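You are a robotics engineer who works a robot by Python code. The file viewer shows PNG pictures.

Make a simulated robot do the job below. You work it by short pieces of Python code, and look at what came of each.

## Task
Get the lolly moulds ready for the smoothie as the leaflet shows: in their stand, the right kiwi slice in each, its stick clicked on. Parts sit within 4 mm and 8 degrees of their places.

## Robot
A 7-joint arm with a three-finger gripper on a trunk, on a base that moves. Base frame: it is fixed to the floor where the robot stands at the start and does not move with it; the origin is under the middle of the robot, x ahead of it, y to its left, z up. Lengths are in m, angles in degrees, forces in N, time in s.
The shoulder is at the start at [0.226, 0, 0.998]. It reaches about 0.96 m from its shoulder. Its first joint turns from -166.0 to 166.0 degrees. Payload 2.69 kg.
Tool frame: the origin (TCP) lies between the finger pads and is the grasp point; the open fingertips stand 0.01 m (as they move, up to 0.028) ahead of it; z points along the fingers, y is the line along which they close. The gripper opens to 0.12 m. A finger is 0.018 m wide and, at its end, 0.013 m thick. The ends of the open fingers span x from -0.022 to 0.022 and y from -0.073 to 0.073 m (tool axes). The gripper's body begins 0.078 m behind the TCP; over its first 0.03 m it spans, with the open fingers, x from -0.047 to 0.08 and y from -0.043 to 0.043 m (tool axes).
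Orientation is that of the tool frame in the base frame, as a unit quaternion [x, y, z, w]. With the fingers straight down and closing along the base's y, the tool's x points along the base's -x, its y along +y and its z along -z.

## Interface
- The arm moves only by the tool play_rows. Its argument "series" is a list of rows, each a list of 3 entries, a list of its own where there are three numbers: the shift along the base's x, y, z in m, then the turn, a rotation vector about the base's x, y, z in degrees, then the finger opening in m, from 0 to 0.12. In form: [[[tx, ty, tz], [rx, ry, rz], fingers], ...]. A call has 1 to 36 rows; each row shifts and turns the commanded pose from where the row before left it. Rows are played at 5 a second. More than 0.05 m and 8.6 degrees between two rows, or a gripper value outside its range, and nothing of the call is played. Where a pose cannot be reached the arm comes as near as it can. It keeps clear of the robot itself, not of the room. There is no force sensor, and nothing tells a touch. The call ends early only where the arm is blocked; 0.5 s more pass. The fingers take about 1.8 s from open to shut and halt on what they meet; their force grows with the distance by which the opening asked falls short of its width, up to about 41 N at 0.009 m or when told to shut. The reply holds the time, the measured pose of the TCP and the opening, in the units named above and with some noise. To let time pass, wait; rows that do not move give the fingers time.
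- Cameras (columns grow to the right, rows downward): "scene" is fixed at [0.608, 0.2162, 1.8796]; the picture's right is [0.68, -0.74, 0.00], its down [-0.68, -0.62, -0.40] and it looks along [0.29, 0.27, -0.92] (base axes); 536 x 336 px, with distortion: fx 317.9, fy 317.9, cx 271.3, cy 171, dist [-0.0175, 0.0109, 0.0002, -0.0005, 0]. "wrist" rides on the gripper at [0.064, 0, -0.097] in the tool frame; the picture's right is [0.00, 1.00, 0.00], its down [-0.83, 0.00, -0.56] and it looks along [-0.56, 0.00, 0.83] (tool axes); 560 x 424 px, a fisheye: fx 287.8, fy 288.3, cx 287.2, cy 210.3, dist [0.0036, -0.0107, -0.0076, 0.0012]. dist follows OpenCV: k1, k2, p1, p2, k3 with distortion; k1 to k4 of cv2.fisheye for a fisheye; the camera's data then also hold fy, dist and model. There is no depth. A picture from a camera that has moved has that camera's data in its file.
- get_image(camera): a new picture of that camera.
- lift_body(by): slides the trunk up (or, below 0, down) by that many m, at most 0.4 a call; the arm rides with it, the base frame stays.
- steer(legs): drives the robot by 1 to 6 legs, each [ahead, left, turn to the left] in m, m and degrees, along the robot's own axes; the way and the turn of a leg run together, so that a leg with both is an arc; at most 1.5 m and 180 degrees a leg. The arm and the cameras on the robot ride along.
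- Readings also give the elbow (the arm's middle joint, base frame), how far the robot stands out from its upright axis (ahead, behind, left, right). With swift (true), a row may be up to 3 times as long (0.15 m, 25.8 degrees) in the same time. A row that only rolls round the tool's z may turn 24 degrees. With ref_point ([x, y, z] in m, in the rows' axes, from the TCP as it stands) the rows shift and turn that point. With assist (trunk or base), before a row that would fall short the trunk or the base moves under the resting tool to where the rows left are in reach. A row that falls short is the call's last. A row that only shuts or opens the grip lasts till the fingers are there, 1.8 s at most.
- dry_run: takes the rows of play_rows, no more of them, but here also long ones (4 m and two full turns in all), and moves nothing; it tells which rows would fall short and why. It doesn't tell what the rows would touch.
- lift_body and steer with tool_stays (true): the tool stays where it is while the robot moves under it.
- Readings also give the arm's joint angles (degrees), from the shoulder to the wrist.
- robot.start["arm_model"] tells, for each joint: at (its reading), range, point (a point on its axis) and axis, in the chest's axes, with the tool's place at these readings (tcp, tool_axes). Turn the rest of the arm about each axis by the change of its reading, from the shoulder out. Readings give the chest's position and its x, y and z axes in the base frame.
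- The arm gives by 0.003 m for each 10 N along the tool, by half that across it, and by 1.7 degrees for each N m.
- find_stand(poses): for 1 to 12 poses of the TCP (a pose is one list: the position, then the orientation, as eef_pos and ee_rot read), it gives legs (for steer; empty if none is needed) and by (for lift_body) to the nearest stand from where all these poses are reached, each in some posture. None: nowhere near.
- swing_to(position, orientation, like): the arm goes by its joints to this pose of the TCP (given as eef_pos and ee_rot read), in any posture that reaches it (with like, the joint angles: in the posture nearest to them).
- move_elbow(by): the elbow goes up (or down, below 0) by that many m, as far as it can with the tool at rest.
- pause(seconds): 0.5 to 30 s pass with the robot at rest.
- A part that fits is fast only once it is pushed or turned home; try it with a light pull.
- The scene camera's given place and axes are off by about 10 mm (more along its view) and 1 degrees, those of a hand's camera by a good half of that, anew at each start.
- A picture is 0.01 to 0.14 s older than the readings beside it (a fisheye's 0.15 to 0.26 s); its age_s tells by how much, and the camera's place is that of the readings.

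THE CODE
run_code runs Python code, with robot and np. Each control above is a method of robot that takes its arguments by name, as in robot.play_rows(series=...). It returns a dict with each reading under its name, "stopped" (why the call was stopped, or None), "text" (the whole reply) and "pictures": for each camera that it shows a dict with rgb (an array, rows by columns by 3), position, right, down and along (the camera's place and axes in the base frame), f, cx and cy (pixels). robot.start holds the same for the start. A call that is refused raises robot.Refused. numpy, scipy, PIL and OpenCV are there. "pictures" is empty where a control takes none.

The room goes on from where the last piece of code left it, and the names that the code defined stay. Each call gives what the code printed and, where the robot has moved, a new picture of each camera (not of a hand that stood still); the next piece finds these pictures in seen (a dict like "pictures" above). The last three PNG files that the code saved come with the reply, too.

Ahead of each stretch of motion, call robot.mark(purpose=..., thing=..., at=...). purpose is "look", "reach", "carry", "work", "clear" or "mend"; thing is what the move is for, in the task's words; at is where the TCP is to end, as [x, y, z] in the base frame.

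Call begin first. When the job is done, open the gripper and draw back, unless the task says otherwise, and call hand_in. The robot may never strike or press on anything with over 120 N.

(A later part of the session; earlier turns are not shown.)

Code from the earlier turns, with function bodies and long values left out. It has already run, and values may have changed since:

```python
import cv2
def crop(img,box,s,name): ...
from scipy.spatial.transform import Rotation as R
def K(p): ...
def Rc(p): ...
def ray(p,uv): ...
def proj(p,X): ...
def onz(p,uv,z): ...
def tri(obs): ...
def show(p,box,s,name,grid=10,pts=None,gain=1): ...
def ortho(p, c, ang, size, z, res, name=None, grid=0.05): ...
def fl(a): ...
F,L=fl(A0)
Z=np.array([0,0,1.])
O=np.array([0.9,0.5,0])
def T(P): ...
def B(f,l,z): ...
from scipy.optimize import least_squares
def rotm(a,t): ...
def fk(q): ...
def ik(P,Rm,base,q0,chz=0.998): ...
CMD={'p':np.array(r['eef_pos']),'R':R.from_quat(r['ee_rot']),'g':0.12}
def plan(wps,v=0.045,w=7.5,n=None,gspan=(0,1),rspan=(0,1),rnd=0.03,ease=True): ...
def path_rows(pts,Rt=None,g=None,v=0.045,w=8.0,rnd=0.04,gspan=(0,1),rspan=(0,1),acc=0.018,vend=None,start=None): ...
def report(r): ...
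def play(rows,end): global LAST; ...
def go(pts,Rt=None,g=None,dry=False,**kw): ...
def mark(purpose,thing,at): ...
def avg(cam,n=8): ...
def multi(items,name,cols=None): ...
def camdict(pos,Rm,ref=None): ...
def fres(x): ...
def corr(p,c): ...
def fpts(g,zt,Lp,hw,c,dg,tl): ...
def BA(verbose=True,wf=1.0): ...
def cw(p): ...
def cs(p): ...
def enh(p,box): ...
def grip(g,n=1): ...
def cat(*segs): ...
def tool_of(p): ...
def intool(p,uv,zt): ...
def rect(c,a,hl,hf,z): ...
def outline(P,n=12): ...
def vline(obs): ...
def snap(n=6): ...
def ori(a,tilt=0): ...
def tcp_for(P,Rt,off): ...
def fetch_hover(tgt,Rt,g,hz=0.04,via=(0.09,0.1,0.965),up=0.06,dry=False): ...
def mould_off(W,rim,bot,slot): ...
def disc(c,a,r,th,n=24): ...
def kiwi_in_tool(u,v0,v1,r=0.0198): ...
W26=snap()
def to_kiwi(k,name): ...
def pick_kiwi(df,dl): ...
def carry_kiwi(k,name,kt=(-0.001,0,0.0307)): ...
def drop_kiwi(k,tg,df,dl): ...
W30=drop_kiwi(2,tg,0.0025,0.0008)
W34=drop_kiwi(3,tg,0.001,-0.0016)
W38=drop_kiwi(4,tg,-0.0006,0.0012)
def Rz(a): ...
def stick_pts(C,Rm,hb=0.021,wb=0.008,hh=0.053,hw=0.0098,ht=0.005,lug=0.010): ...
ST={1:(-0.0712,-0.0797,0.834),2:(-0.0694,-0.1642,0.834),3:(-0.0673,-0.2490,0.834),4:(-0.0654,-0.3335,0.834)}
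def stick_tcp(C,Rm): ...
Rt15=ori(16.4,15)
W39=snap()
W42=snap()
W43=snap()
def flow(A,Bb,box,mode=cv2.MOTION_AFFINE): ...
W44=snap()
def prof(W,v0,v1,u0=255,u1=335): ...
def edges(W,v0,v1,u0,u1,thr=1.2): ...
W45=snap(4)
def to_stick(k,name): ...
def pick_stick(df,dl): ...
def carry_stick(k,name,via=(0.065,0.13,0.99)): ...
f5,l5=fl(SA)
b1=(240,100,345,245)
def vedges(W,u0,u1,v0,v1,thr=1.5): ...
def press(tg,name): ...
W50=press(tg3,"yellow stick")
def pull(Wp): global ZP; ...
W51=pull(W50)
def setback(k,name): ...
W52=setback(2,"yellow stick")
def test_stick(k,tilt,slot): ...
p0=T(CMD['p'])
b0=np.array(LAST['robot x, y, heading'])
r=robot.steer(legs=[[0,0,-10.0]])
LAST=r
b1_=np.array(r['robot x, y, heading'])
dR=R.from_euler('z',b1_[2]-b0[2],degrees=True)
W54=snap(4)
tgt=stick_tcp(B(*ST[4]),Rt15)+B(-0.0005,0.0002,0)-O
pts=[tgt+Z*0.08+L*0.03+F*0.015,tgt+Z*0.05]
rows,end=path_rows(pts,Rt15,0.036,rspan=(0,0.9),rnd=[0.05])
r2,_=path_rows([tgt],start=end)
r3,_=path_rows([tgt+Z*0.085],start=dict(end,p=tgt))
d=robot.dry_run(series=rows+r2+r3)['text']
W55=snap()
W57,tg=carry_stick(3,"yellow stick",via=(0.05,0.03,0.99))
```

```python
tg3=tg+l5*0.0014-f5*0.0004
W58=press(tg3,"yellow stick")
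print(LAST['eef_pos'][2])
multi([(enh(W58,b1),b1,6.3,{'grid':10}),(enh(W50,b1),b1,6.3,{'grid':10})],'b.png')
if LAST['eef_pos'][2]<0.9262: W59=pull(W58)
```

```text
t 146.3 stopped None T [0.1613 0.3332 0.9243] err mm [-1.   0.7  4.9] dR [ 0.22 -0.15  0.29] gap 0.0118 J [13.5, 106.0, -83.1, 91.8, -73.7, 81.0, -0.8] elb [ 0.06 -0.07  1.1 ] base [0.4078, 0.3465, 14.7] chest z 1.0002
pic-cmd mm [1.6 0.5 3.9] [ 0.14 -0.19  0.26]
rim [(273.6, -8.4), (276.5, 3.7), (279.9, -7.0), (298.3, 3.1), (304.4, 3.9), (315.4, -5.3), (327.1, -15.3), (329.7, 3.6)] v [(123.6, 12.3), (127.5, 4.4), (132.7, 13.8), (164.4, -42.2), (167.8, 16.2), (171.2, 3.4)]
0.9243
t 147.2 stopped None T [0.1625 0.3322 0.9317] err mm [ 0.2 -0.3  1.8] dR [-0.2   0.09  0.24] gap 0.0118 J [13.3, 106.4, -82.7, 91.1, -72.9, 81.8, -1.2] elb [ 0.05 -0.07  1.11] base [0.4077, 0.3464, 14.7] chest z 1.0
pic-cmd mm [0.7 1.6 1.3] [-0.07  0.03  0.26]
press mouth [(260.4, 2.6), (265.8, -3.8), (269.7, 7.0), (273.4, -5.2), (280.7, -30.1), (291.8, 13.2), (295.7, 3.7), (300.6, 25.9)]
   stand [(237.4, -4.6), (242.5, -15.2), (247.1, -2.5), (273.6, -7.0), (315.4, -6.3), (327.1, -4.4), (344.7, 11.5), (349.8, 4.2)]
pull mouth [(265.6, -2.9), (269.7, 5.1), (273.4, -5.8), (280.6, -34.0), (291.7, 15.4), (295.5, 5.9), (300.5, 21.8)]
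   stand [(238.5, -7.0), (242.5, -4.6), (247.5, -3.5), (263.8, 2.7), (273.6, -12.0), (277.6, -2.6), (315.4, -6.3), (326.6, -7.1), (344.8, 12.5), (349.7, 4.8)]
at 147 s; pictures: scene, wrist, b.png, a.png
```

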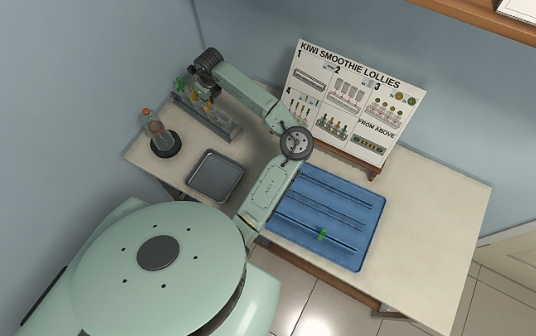

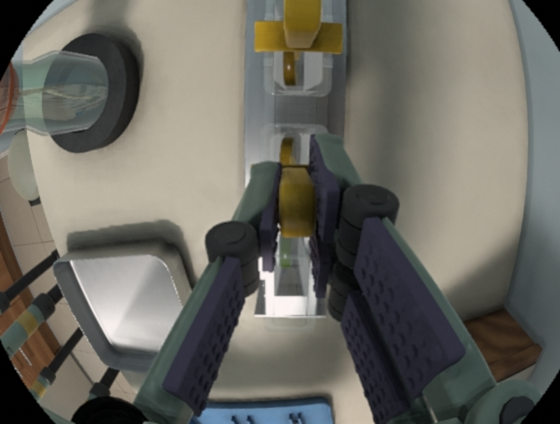

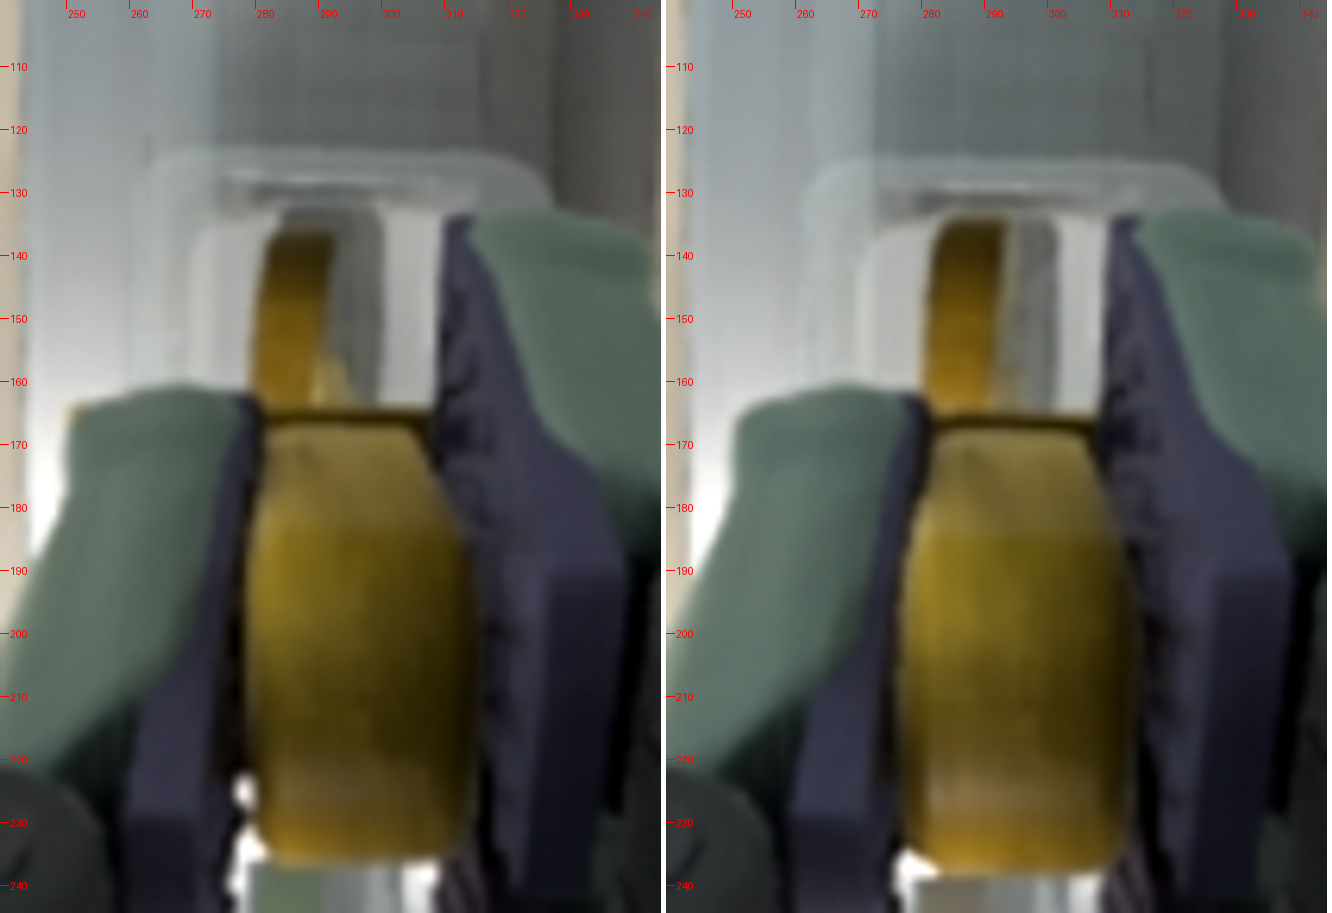

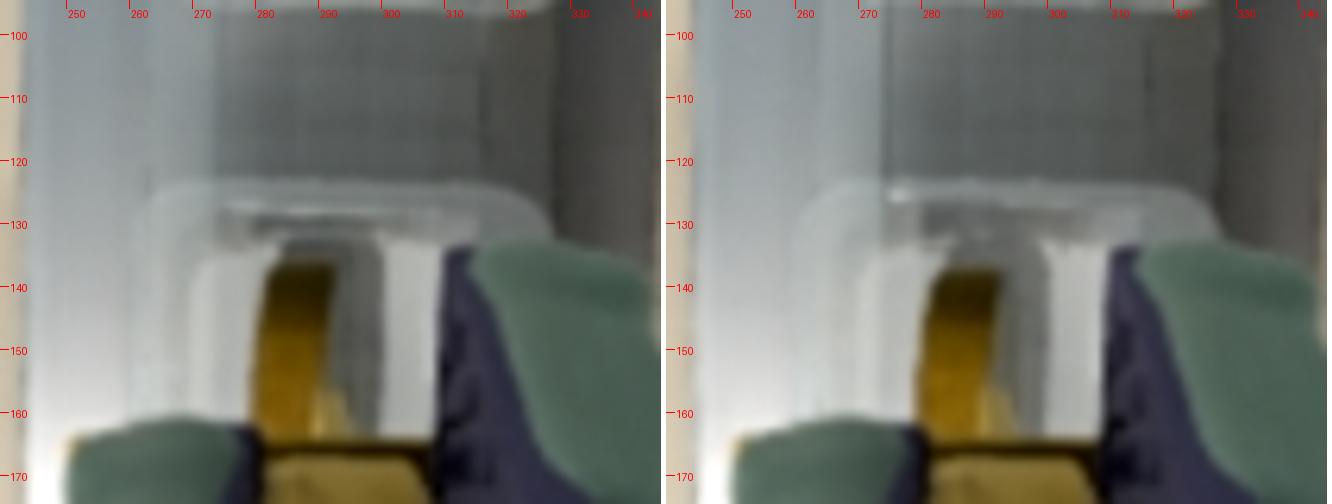

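```python
for bx in ((250,295,335,325),(60,250,170,380),(250,15,345,60)): print(flow(W58,W59,bx,cv2.MOTION_AFFINE))
print(edges(W58,128,132,255,338,1.5));print(edges(W59,128,132,255,338,1.5))
print(edges(W58,34,40,245,350,6));print(edges(W59,36,42,245,350,6))
W60=setback(3,"yellow stick")
def to_stick(k,name,via):
    tgt=stick_tcp(B(*ST[k]),Rt15)+B(0.0,-0.0005,0)-O
    p0=T(CMD['p'])
    pts=[B(p0[0]-0.002,p0[1]-0.012,0.99),B(*via),tgt+Z*0.08+L*0.03+F*0.015,tgt+Z*0.05]
    rows,end=path_rows(pts,Rt15,0.036,rspan=(0.15,0.9),rnd=[0.022,0.1,0.05])
    r2,_=path_rows([tgt],start=end); r3,_=path_rows([tgt+Z*0.085],start=dict(end,p=tgt))
    d=robot.dry_run(series=rows+r2+r3)['text']; assert 'every row' in d,d
    mark("reach",name,tgt)
    play(rows,end)
    W=snap(); 
    multi([(W,(245,130,345,215),6.5,{'grid':10}),(W39,(245,130,345,215),6.5,{'grid':10})],'a.png')
    return W
W61=to_stick(3,"green stick",(0.05,0.05,0.975))
```

```text
(0.99, array([-0.25, -2.29]), [[0.9891999959945679, -0.01600000075995922], [-0.0015999999595806003, 0.995199978351593]])
(0.997, array([ 1.28, -1.93]), [[0.9975000023841858, -0.0044999998062849045], [9.999999747378752e-05, 1.0010000467300415]])
(0.989, array([-0.62, -0.05]), [[0.9811999797821045, 0.029600000008940697], [-0.004699999932199717, 0.9909999966621399]])
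[(260.6, 2.3), (263.4, 2.5), (268.5, -2.3), (273.6, -8.4), (276.5, 3.7), (279.9, -7.0), (283.2, 1.7), (290.2, -2.4), (298.3, 3.1), (304.4, 3.9), (307.4, 2.5), (309.2, -2.4), (315.4, -5.3), (327.1, -15.3), (329.7, 3.6), (334.8, 2.2)]
[(260.8, 3.2), (268.3, -2.7), (273.6, -9.6), (280.2, -13.0), (286.5, 2.7), (290.5, -2.6), (295.5, 2.1), (298.1, 1.6), (304.4, 3.0), (307.3, 4.5), (314.7, -6.1), (326.8, -15.8), (330.6, 1.7)]
[(255.6, -6.4), (285.4, 31.2), (287.9, -8.0), (316.5, -14.2), (342.7, 11.1), (345.7, -12.5)]
[(284.8, 18.6), (287.9, -6.2), (314.2, -14.4), (341.2, 10.3), (345.9, -14.5)]
t 147.8 stopped None T [0.163  0.3337 0.9249] err mm [0.7 1.2 1.3] dR [-0.04  0.09  0.24] gap 0.0118 J [13.5, 106.0, -83.0, 91.5, -73.4, 81.3, -1.2] elb [ 0.06 -0.07  1.1 ] base [0.4078, 0.3465, 14.7] chest z 1.0
t 148.6 stopped None T [0.163  0.3337 0.9249] err mm [0.7 1.2 1.3] dR [-0.04  0.09  0.24] gap 0.0359 J [13.5, 106.0, -83.0, 91.5, -73.4, 81.3, -1.2] elb [ 0.06 -0.07  1.1 ] base [0.4078, 0.3465, 14.7] chest z 1.0
pic-cmd mm [2.2 0.2 0.7] [-0.07 -0.    0.36]
t 152.5 stopped None T [-0.0682 -0.2516  0.9262] err mm [-1.   1.  -0.4] dR [0.14 0.39 0.14] gap 0.0359 J [115.7, 99.4, -68.9, 124.3, -54.9, 98.7, -76.9] elb [-0.42 -0.36  1.07] base [0.4078, 0.3464, 14.7] chest z 0.9976
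pic-cmd mm [ 0.9  0.8 -0.2] [0.13 0.3  0.27]
at 152 s; pictures: scene, wrist, b.png, a.png
```

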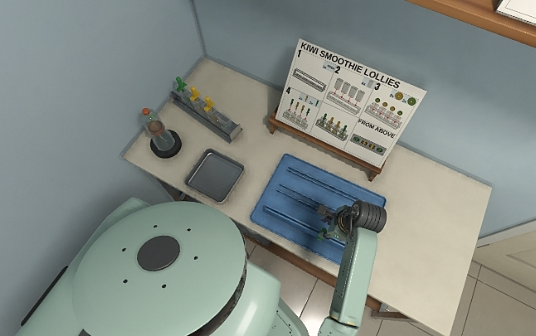

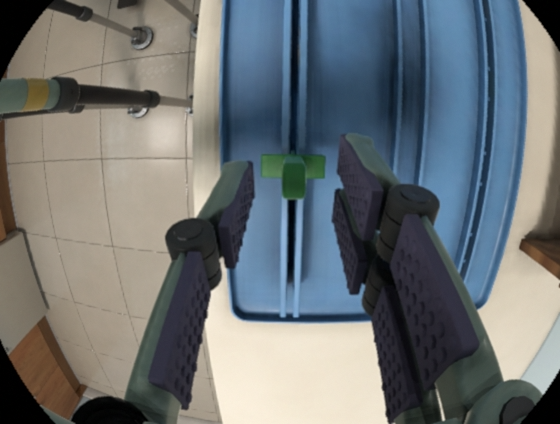

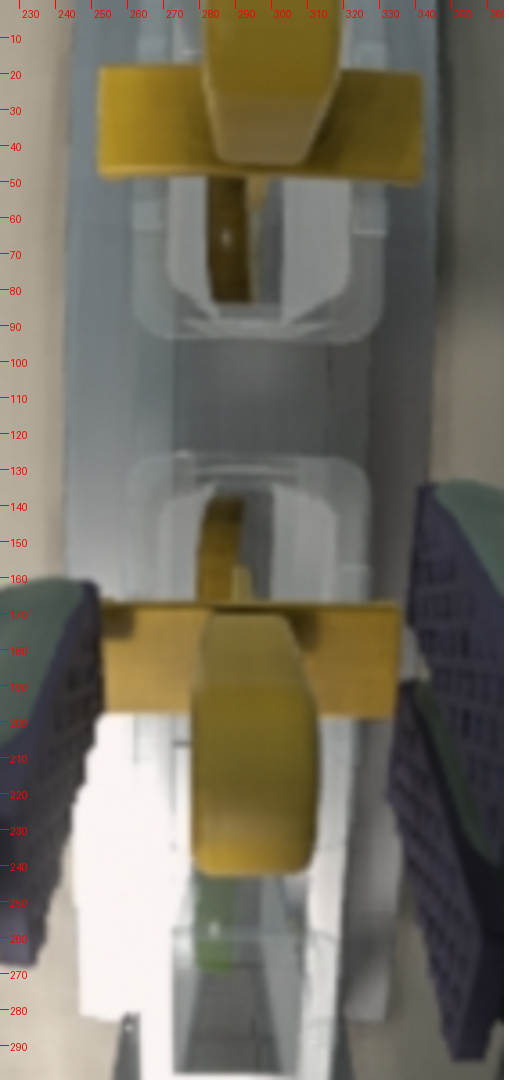

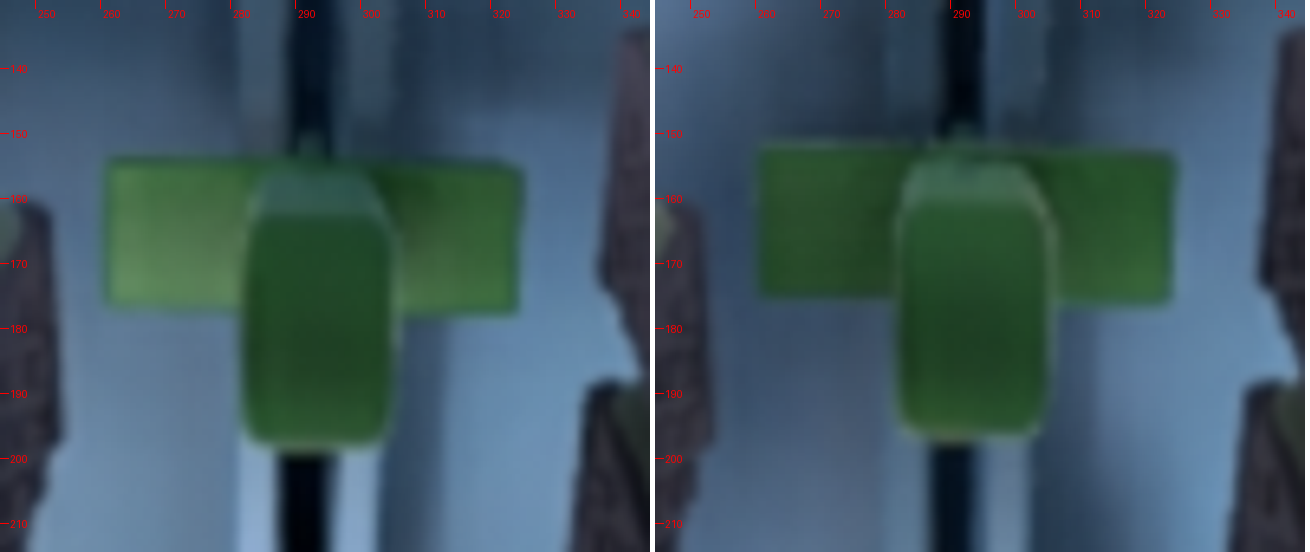

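```python
def gray(W): return W['rgbf'].mean(2)
def rise(A,Bb):
    # camera motion from the still surroundings (table plane), by ECC patches
    obs=[]
    for bx,z in (((40,230,130,330),0.79),((60,80,150,160),0.80),((245,0,345,60),0.88),((250,300,330,330),0.838),((440,150,540,260),0.781)):
        try:
            cc,d,_=flow(A,Bb,bx,cv2.MOTION_TRANSLATION); c=np.array([(bx[0]+bx[2])/2,(bx[1]+bx[3])/2]); obs.append((onz(cw(A),c,z)[0],c+d,cc))
        except Exception as e: pass
    cam=cw(A)
    f=lambda x: np.r_[np.concatenate([proj(corr(cam,np.r_[Rc(cam).T@x[:3],x[3:]]),X)[0]-uv for X,uv,cc in obs]),x[3:]/0.003*0.3]
    s=least_squares(f,np.zeros(6),x_scale=0.001); return (s.x[:3]*1000).round(1),np.abs(s.fun).max().round(2)
for A,Bb,v0 in ((W43,W44,120),(W50,W51,124.7),(W58,W59,123.6)):
    print('camera moved mm',rise(A,Bb))
    for X in (A,Bb):
        print('  top',vedges(X,264,270,112,135,1.2)[:2],vedges(X,300,308,112,128,3),'left',edges(X,138,156,256,272,1.0),'right',edges(X,129,133,320,334,3))
def pair(A,Bb,box,s):
    a=enh(A,box);b=enh(Bb,box); d=np.clip(128+4*(gray(Bb)-gray(A)),0,255); return (np.dstack([d]*3),box,s,{'grid':10})
bx=(235,0,355,175)
multi([pair(W43,W44,bx,3.6),pair(W50,W51,bx,3.6),pair(W58,W59,bx,3.6)],'a.png')
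bx=(240,110,350,260)
multi([(W45,bx,4,{'grid':10}),(W52,bx,4,{'grid':10}),(W60,bx,4,{'grid':10})],'b.png')
```

```text
camera moved mm (array([-0.4, -0.7,  3.6]), np.float64(0.66))
  top [(120.4, 5.0)] [(120.2, 10.5), (122.7, -12.5)] left [(257.9, -1.8), (260.6, 3.8), (263.2, -1.2), (265.9, -1.7), (269.8, 9.1)] right [(329.1, -12.9)]
  top [(120.4, 4.6)] [(120.2, 11.6), (122.6, -15.2)] left [(258.5, -1.7), (260.7, 3.1), (266.1, -2.8), (269.7, 12.0)] right [(329.0, -11.0)]
camera moved mm (array([0.1, 0.9, 4.3]), np.float64(0.23))
  top [(125.5, 4.3)] [(124.8, 10.6)] left [(260.5, 2.3), (263.5, 1.6), (265.9, -2.3), (269.7, 6.2)] right [(327.5, -14.3)]
  top [(125.2, 4.0)] [(124.8, 10.8)] left [(258.1, -1.3), (260.6, 2.5), (265.8, -2.6), (269.7, 6.9)] right [(327.3, -10.3)]
camera moved mm (array([ 0.9, -0.5,  2. ]), np.float64(0.42))
  top [(123.7, 4.7)] [(123.5, 12.6)] left [(260.3, 2.9), (265.8, -3.7), (269.7, 6.0)] right [(327.2, -16.6)]
  top [(123.5, 3.6)] [(123.5, 13.4)] left [(265.6, -3.2), (269.7, 4.5)] right [(327.2, -15.5)]
at 152 s; pictures: a.png, b.png
```

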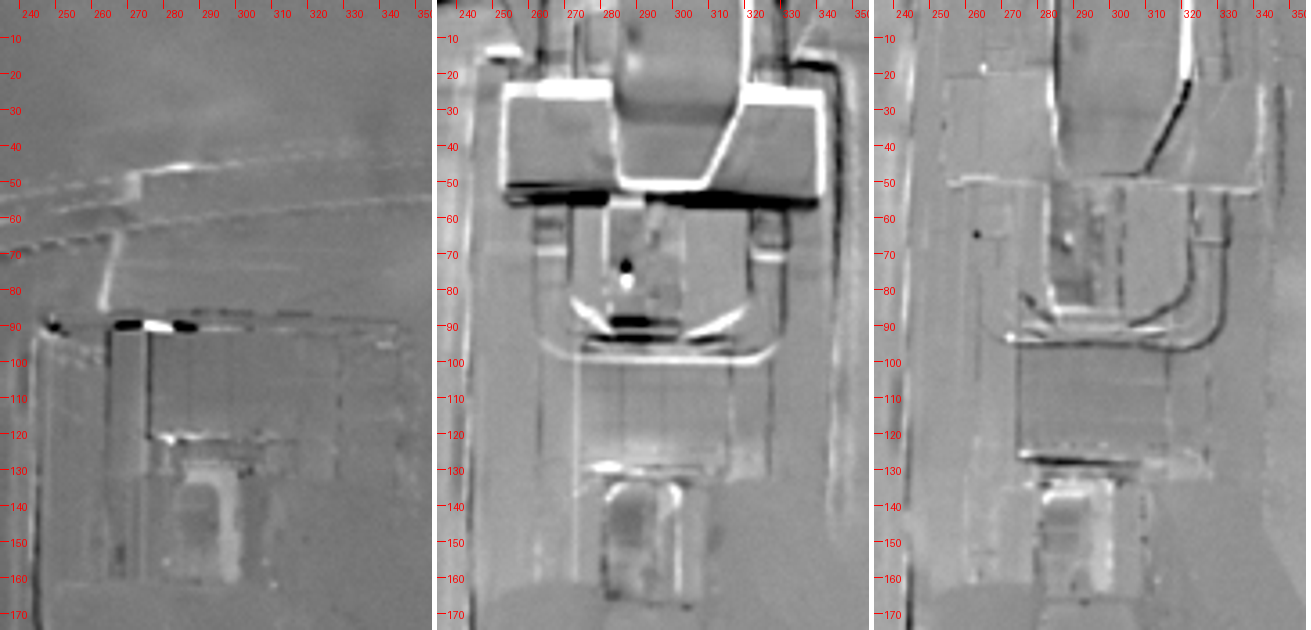

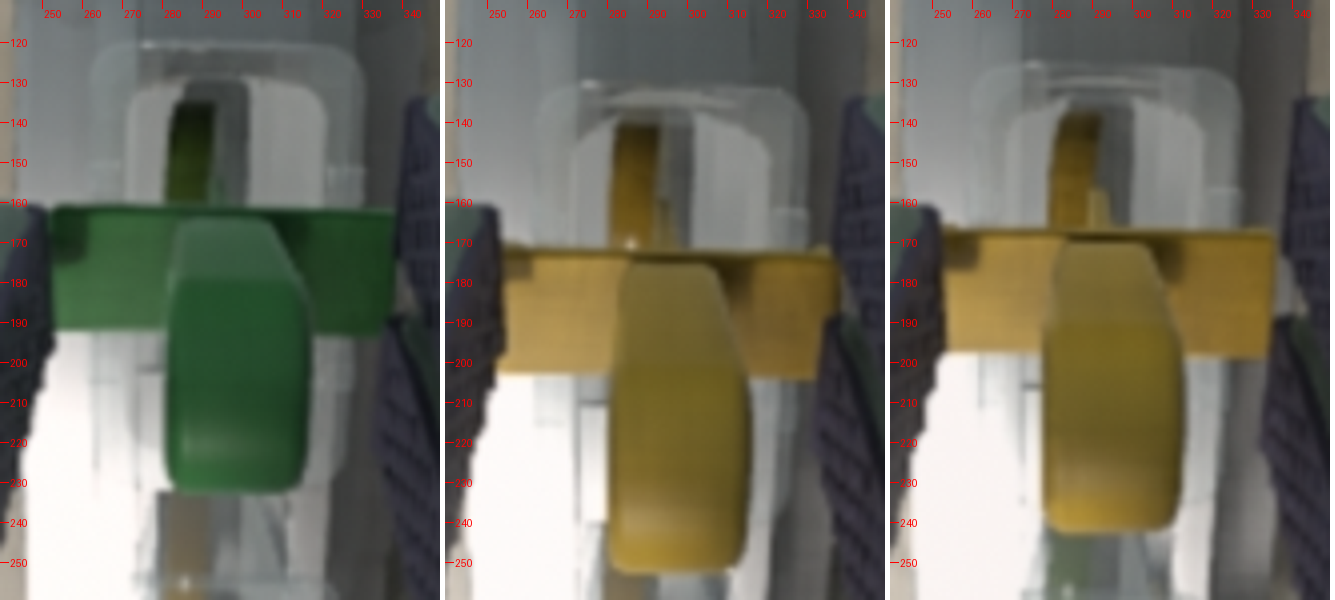

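```python
W62=pick_stick(0.0,-0.0018)
W63,tg=carry_stick(4,"green stick",via=(0.04,0.0,0.99))
print('v',vedges(W63,303,308,108,175,3),' ref: rim top 120.2, bar 161.7, u 264.8..324.3')
```

```text
t 154.6 stopped None T [-0.0664 -0.2538  0.8758] err mm [ 0.8  0.7 -0.8] dR [0.14 0.39 0.14] gap 0.0115 J [116.1, 96.2, -75.4, 127.0, -61.2, 95.1, -77.7] elb [-0.42 -0.35  1.05] base [0.4078, 0.3465, 14.7] chest z 0.9977
pic-cmd mm [ 2.1  0.7 -1.3] [0.01 0.28 0.29]
t 158.9 stopped None T [0.1496 0.257  0.9449] err mm [ 0.8 -1.8  1.3] dR [ 0.14 -0.03 -0.02] gap 0.0115 J [25.2, 105.2, -76.6, 101.1, -71.9, 84.7, -1.7] elb [ 0.04 -0.14  1.1 ] base [0.4078, 0.3465, 14.7] chest z 0.9981
pic-cmd mm [ 2.5 -1.2  1. ] [ 0.21 -0.07  0.03]
rim [(264.8, 3.5), (268.5, -3.8), (273.7, -10.3), (276.1, 1.2), (279.0, -3.8), (283.5, -21.5), (293.2, 10.5), (298.3, 15.6), (301.0, -3.1), (305.6, 3.9), (310.4, -5.0), (322.4, -26.8), (326.0, 2.2), (330.6, 2.7), (333.2, 2.3)]
mouth [(262.1, -2.7), (264.5, 2.6), (267.4, -4.5), (271.3, 5.9), (273.6, -9.9), (281.2, -35.5), (291.6, 12.0), (295.7, 9.0), (299.3, 24.9), (304.7, 5.7)]
v [(119.7, 9.6), (129.5, 12.5), (161.8, -45.5), (165.0, 20.8)]  ref: rim top 120.2, bar 161.7, u 264.8..324.3
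at 159 s; pictures: scene, wrist, a.png
```

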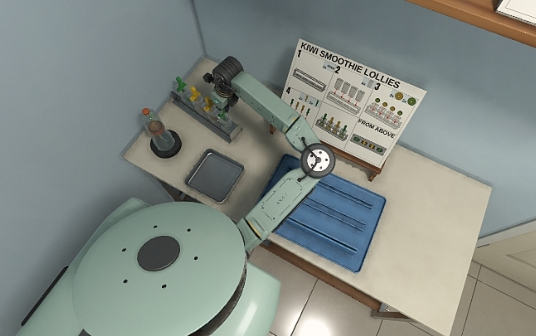

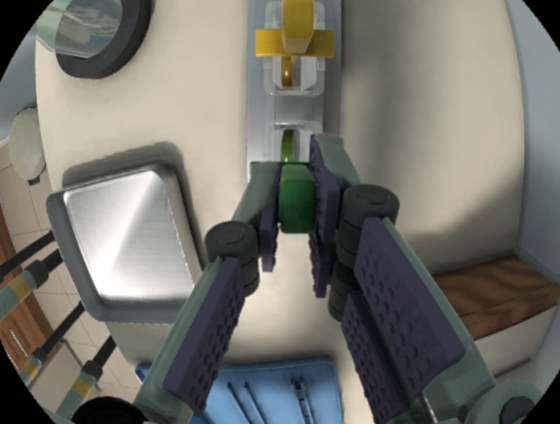

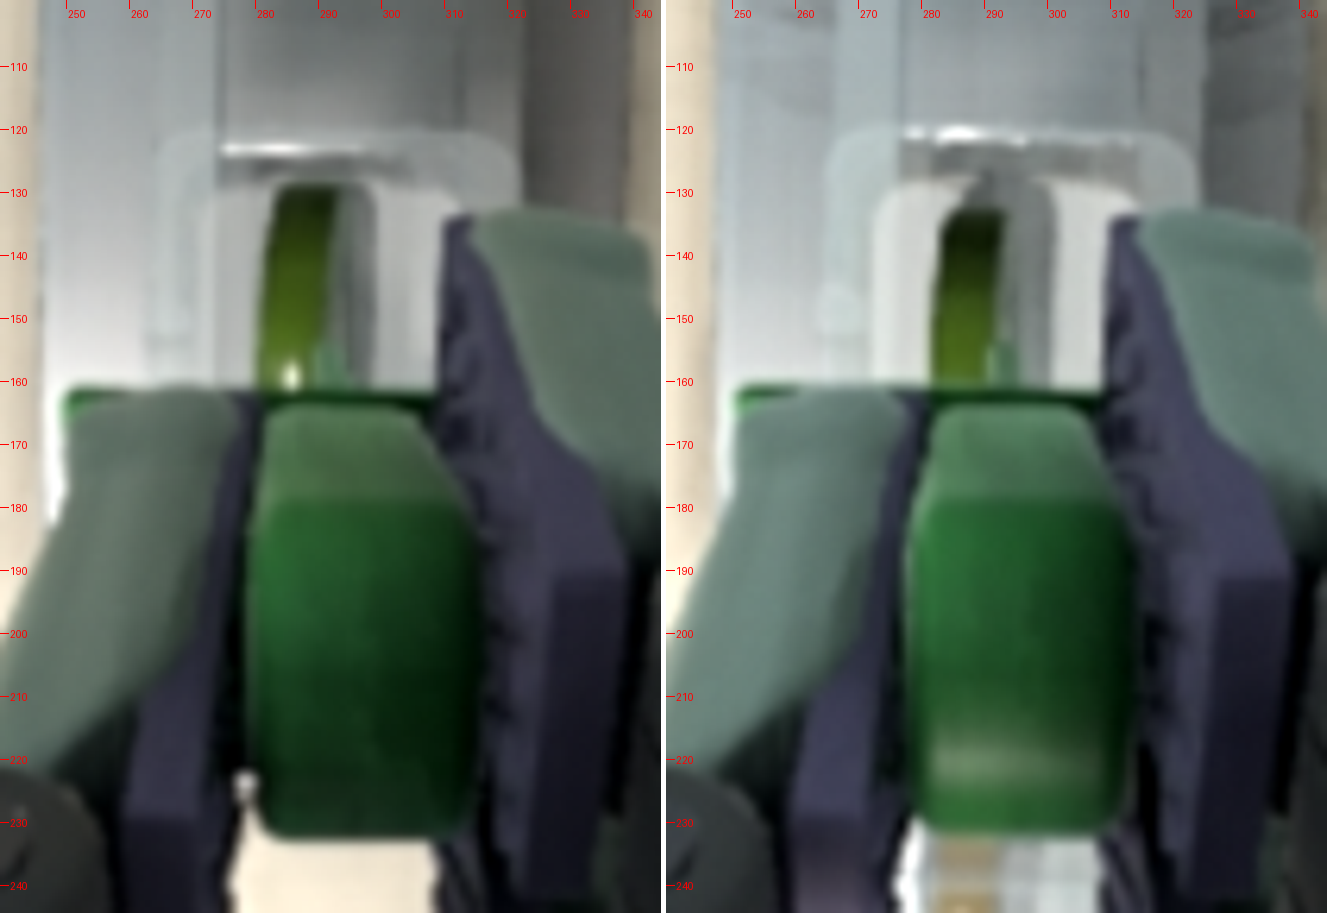

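```python
tg3=tg+l5*0.0003-f5*0.0004
W64=press(tg3,"green stick")
if LAST['eef_pos'][2]<0.9265:
    ZP=CMD['p'].copy()
    go([CMD['p']+Z*0.012],acc=0.004,v=0.004,vend=0.004)
    W65=snap()
    print('camera moved mm',rise(W64,W65))
    for X in (W64,W65):
        print('  top',vedges(X,264,270,112,135,1.2)[:2],vedges(X,300,308,112,128,3),'left',edges(X,138,156,256,272,1.0),'right',edges(X,129,133,320,334,3))
    bx=(235,0,355,175)
    multi([(W64,bx,3.6,{'grid':10}),(W65,bx,3.6,{'grid':10}),pair(W64,W65,bx,3.6)],'a.png')
```

```text
t 160.8 stopped None T [0.1491 0.2599 0.926 ] err mm [0.7 0.6 6.6] dR [ 0.47 -0.36  0.1 ] gap 0.0115 J [25.5, 103.9, -78.2, 102.7, -73.8, 82.7, -1.0] elb [ 0.04 -0.14  1.09] base [0.4078, 0.3464, 14.7] chest z 0.9983
pic-cmd mm [1.7 1.4 5.5] [ 0.49 -0.38  0.03]
rim [(273.4, -7.6), (279.8, -9.9), (283.1, 3.5), (298.5, 6.5), (315.8, -6.7), (327.6, -17.0), (330.8, 3.1)] v [(123.6, 13.3), (127.8, 3.8), (132.9, 12.8), (161.8, -43.8), (164.9, 20.8), (171.0, -3.1)]
t 161.9 stopped None T [0.1481 0.2593 0.9314] err mm [-0.4  0.1  0. ] dR [0.04 0.18 0.25] gap 0.0115 J [25.3, 104.5, -77.6, 102.0, -72.7, 83.7, -1.2] elb [ 0.04 -0.14  1.1 ] base [0.4078, 0.3464, 14.7] chest z 0.998
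pic-cmd mm [-0.3  1.4 -0.3] [-0.   -0.07  0.07]
camera moved mm (array([-0.3,  1.2,  2. ]), np.float64(1.61))
  top [(123.9, 3.8)] [(123.6, 13.3)] left [(260.7, -2.2), (263.6, 1.4), (267.1, -4.0)] right [(328.1, -14.9)]
  top [(124.6, 2.4), (127.6, 1.9)] [(123.5, 12.9)] left [(259.9, -1.2), (263.4, -4.5), (265.7, 2.5), (269.6, -4.4)] right [(329.0, -15.5)]
at 162 s; pictures: scene, wrist, a.png
```

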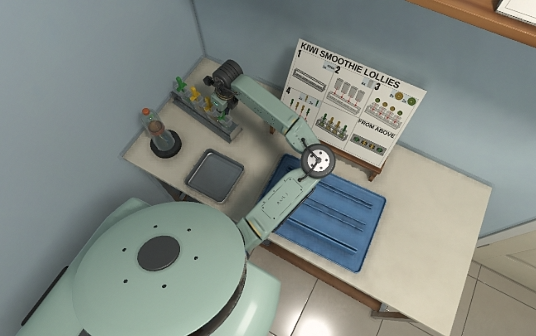

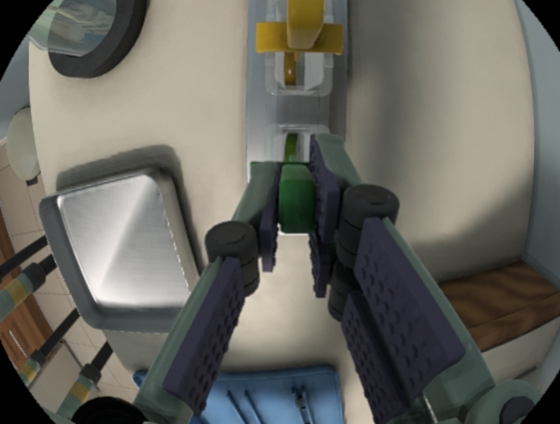

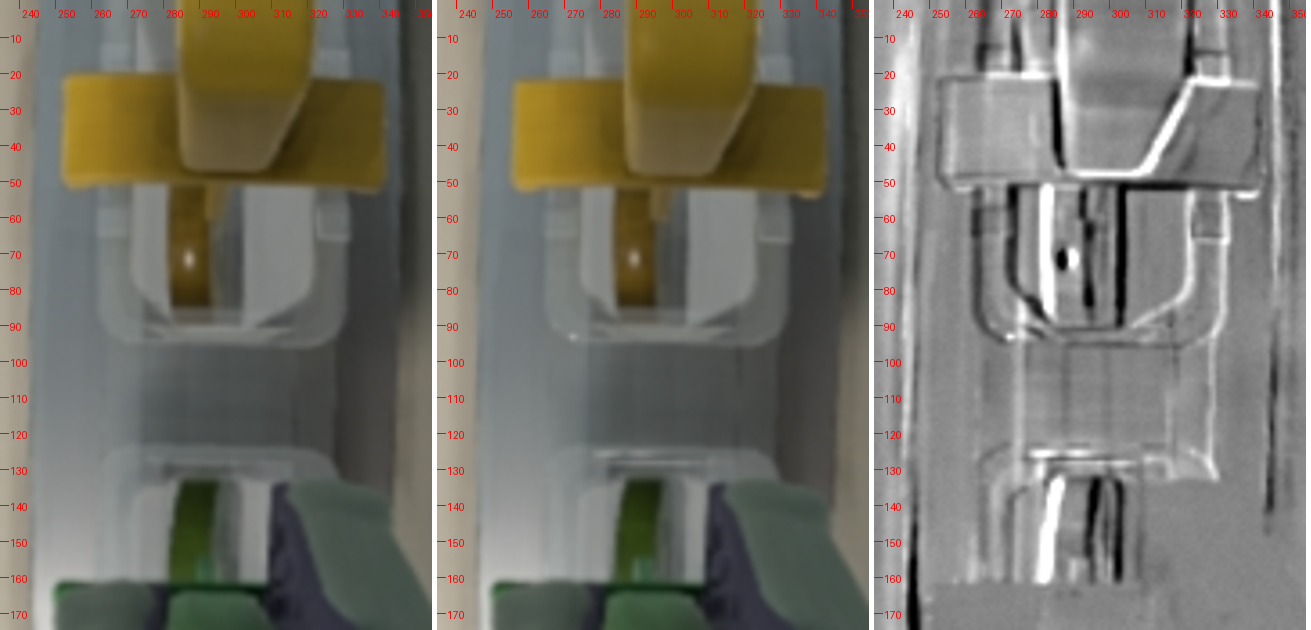

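```python
mark("mend","green stick",tg3-l5*0.002)
go([CMD['p']-l5*0.002+f5*0.0007-Z*0.002],acc=0.004,v=0.004,vend=0.004)
W66=snap()
for X in (W66,):
    print('  top',vedges(X,300,308,112,175,3),'left',edges(X,138,156,256,276,1.0),'right',edges(X,128,132,320,334,3))
b1=(240,100,345,200)
multi([(enh(W66,b1),b1,6.3,{'grid':10}),(enh(W42,b1),b1,6.3,{'grid':10})],'a.png')
```

```text
t 162.5 stopped None T [0.1483 0.2557 0.9299] err mm [-0.5 -1.4  0.5] dR [0.13 0.13 0.  ] gap 0.0115 J [25.7, 104.3, -77.7, 102.4, -72.9, 83.5, -1.3] elb [ 0.04 -0.15  1.1 ] base [0.4078, 0.3465, 14.7] chest z 0.998
pic-cmd mm [ 1.4  0.1 -0.8] [0.09 0.05 0.09]
  top [(121.4, 17.6), (125.2, -4.4), (129.8, 8.8), (161.8, -36.6), (164.8, 21.8)] left [(263.4, -5.6), (269.7, -4.6), (273.8, 1.3)] right [(326.9, -5.8), (329.6, -13.2)]
at 163 s; pictures: scene, wrist, a.png
```

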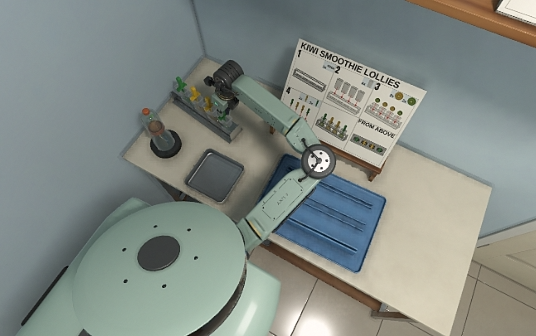

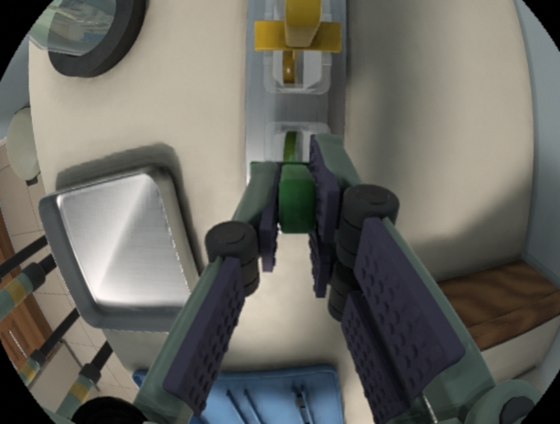

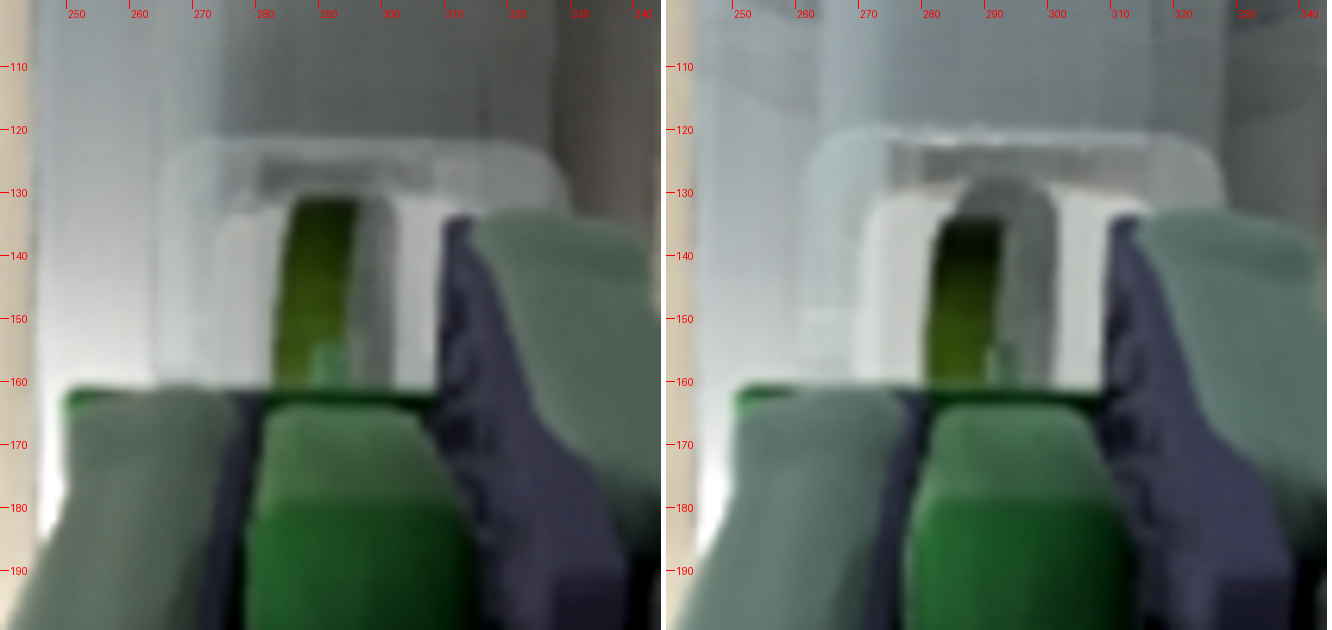

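```python
tg4=CMD['p'].copy(); tg4[2]=tg3[2]; tg4=tg4-l5*0.0008+f5*0.0005
p0=CMD['p']; lat=np.r_[(tg4-p0)[:2],0]; rest=p0[2]-tg4[2]+0.0045
steps=[lat-Z*0.0008]+[-Z*(rest-0.0008)/4]*4
play([[[float(x) for x in s],[0,0,0],CMD['g']] for s in steps],{'p':p0+np.sum(steps,0)})
W67=snap()
for X in (W67,W43):
    print('  top',vedges(X,300,308,112,175,3),'left',edges(X,138,156,256,276,1.0),'right',edges(X,128,132,320,334,3))
multi([(enh(W67,b1),b1,6.3,{'grid':10}),(enh(W43,b1),b1,6.3,{'grid':10})],'a.png')
```

```text
t 163.9 stopped None T [0.1494 0.2561 0.9236] err mm [ 0.2 -0.2  4.5] dR [0.29 0.12 0.16] gap 0.0115 J [26.0, 103.7, -78.3, 102.9, -73.6, 82.8, -1.4] elb [ 0.04 -0.15  1.09] base [0.4078, 0.3465, 14.7] chest z 0.9981
pic-cmd mm [0.3 1.  4.1] [ 0.26 -0.05  0.17]
  top [(117.8, 11.6), (121.5, 3.3), (123.8, -8.3), (128.4, 18.5), (161.7, -44.6), (164.8, 22.5)] left [(261.3, -1.1), (265.2, -3.1), (269.3, 2.6), (272.2, -5.3)] right [(328.6, -17.3)]
  top [(120.2, 10.5), (122.7, -12.5), (128.7, 15.4), (161.6, -43.2), (164.5, 18.9)] left [(257.9, -1.8), (260.6, 3.8), (263.2, -1.2), (265.9, -1.7), (269.8, 9.1), (273.7, -5.2)] right [(328.9, -13.6)]
at 164 s; pictures: scene, wrist, a.png
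```

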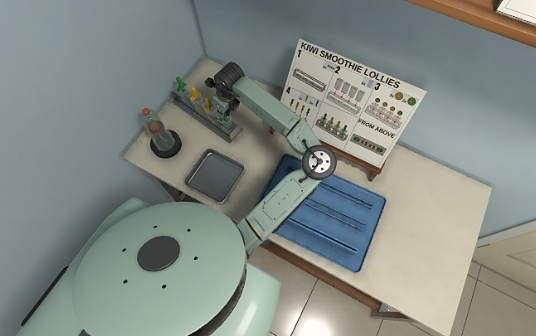

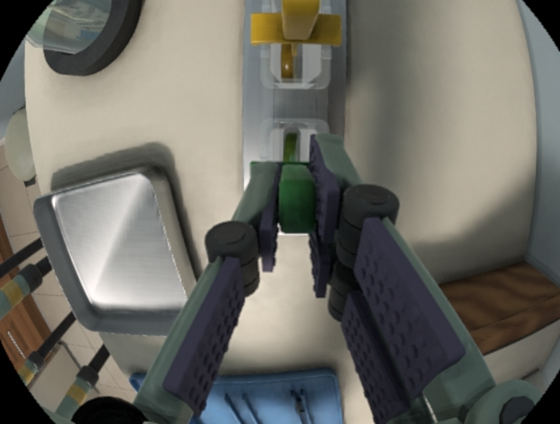

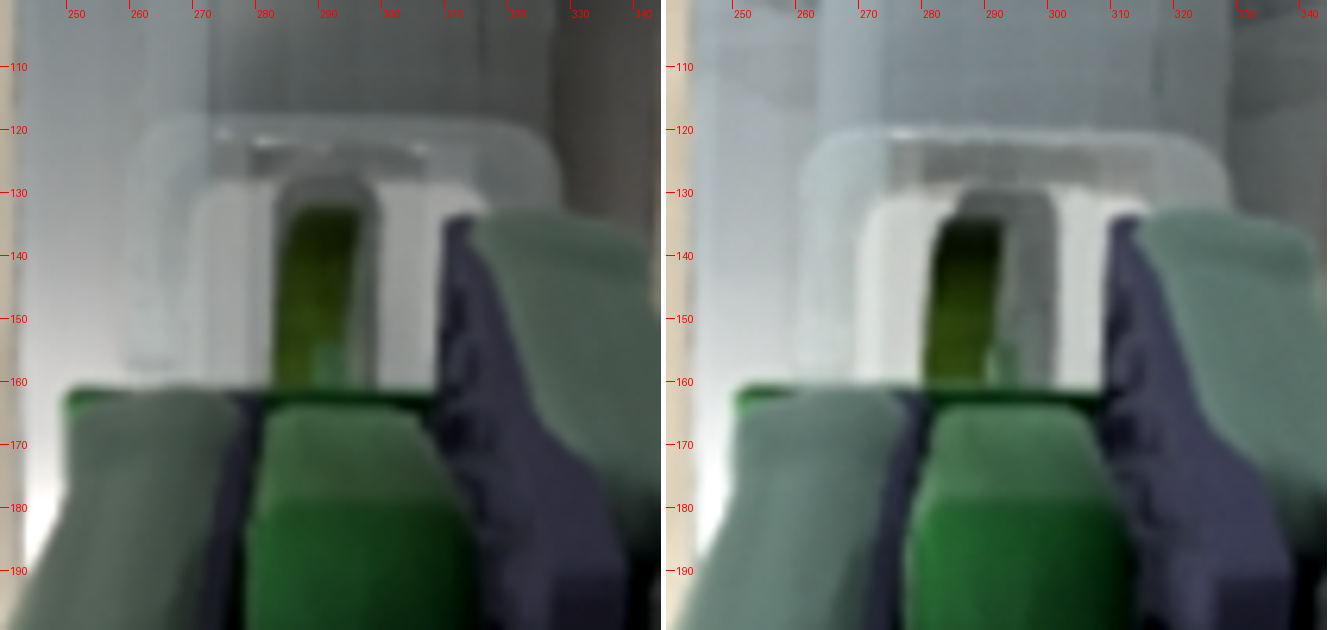

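```python
mark("work","green stick",CMD['p']+Z*0.013)
ZP=CMD['p'].copy()
go([CMD['p']+Z*0.013],acc=0.004,v=0.004,vend=0.003)
W68=snap()
print('camera moved mm',rise(W67,W68))
for X in (W67,W68):
    print('  top',vedges(X,264,270,112,135,1.2)[:2],vedges(X,300,308,112,128,3),'left',edges(X,138,156,254,276,0.8),'right',edges(X,126,131,320,334,3))
bx=(235,0,355,175)
multi([(W67,bx,3.6,{'grid':10}),(W68,bx,3.6,{'grid':10}),pair(W67,W68,bx,3.6)],'a.png')
```

```text
t 164.9 stopped None T [0.1492 0.2566 0.9319] err mm [ 0.1  0.4 -0.2] dR [-0.03  0.1   0.16] gap 0.0115 J [25.8, 104.4, -77.6, 102.2, -72.6, 83.7, -1.6] elb [ 0.04 -0.15  1.09] base [0.4078, 0.3465, 14.7] chest z 0.998
pic-cmd mm [ 1.5  0.1 -1.2] [0.05 0.03 0.17]
camera moved mm (array([-0.2,  2.9,  1.8]), np.float64(1.83))
  top [(118.3, 3.8)] [(117.8, 11.6), (121.5, 3.3), (123.8, -8.3)] left [(256.0, -1.3), (261.3, -1.1), (265.2, -3.1), (269.3, 2.6), (272.2, -5.3)] right [(328.6, -18.0)]
  top [(118.3, 3.4), (132.9, 1.3)] [(118.1, 11.3), (121.5, -6.3)] left [(257.5, -2.6), (259.3, 2.2), (261.6, -3.0), (264.6, -3.5), (268.3, 2.0), (272.3, -7.5)] right [(325.0, -4.5), (328.8, -14.0)]
at 165 s; pictures: scene, wrist, a.png
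```

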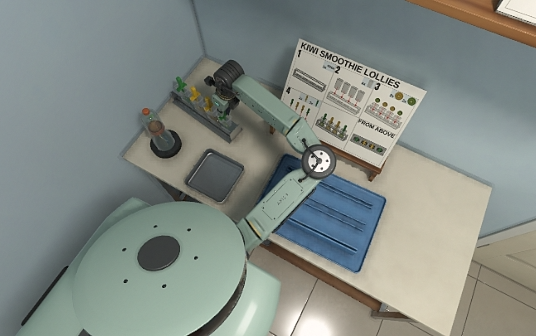

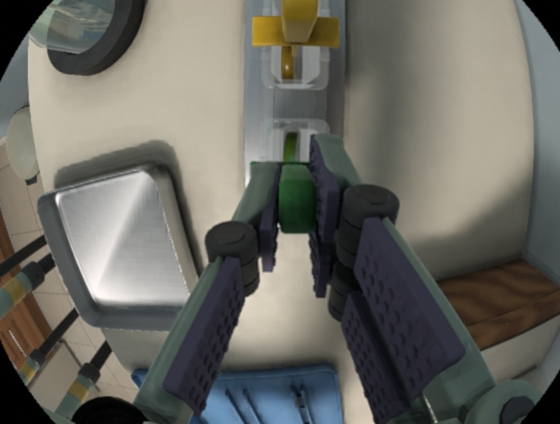

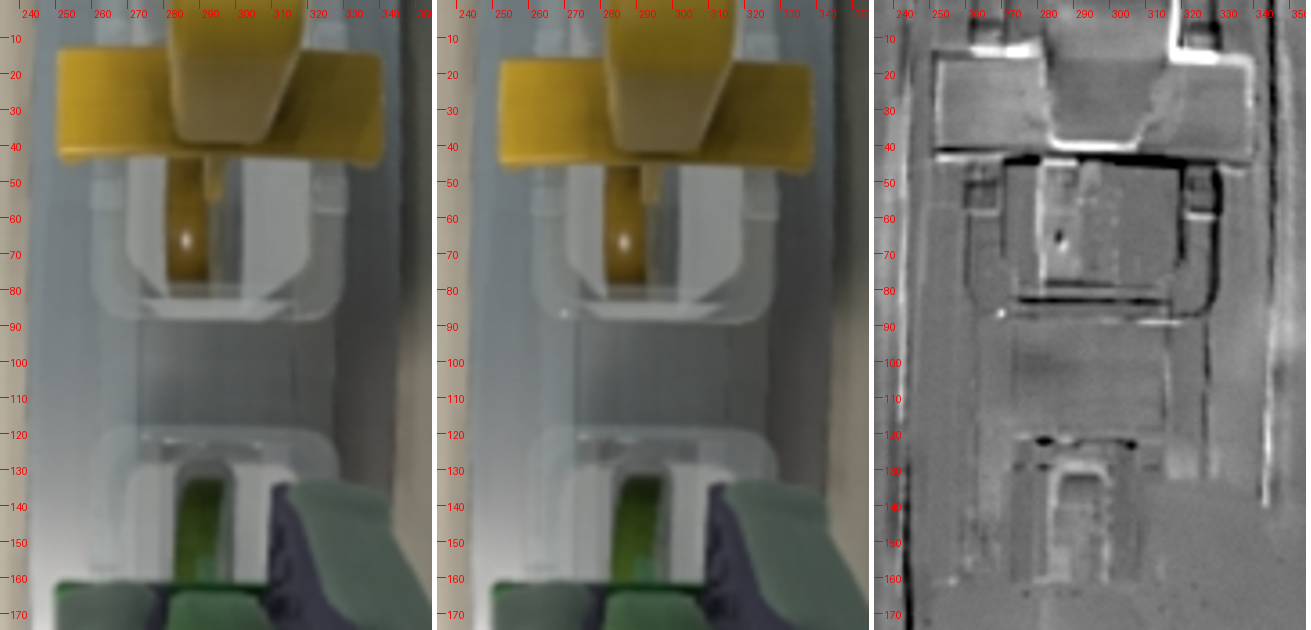

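```python
W69=setback(4,"green stick")
bx=(268,122,312,200)
multi([(W26,bx,7.5,{'grid':5,'gain':1.3}),(W30,bx,7.5,{'grid':5,'gain':1.3}),(W34,bx,7.5,{'grid':5,'gain':1.3}),(W38,bx,7.5,{'grid':5,'gain':1.3})],'a.png')
```

```text
t 166.0 stopped None T [0.1482 0.2565 0.9225] err mm [-0.9  0.2 -0.8] dR [ 0.06 -0.28  0.02] gap 0.0115 J [26.0, 103.9, -78.3, 103.2, -73.6, 82.8, -1.1] elb [ 0.04 -0.15  1.09] base [0.4078, 0.3465, 14.7] chest z 0.998
t 166.8 stopped None T [0.1481 0.2565 0.9225] err mm [-1.   0.2 -0.8] dR [-0.2   0.11  0.08] gap 0.036 J [25.7, 103.9, -78.4, 102.7, -73.2, 83.1, -1.3] elb [ 0.04 -0.15  1.09] base [0.4078, 0.3464, 14.7] chest z 0.998
pic-cmd mm [-0.1  1.7 -1.3] [-0.3   0.05  0.12]
at 167 s; pictures: scene, wrist, b.png, a.png
```

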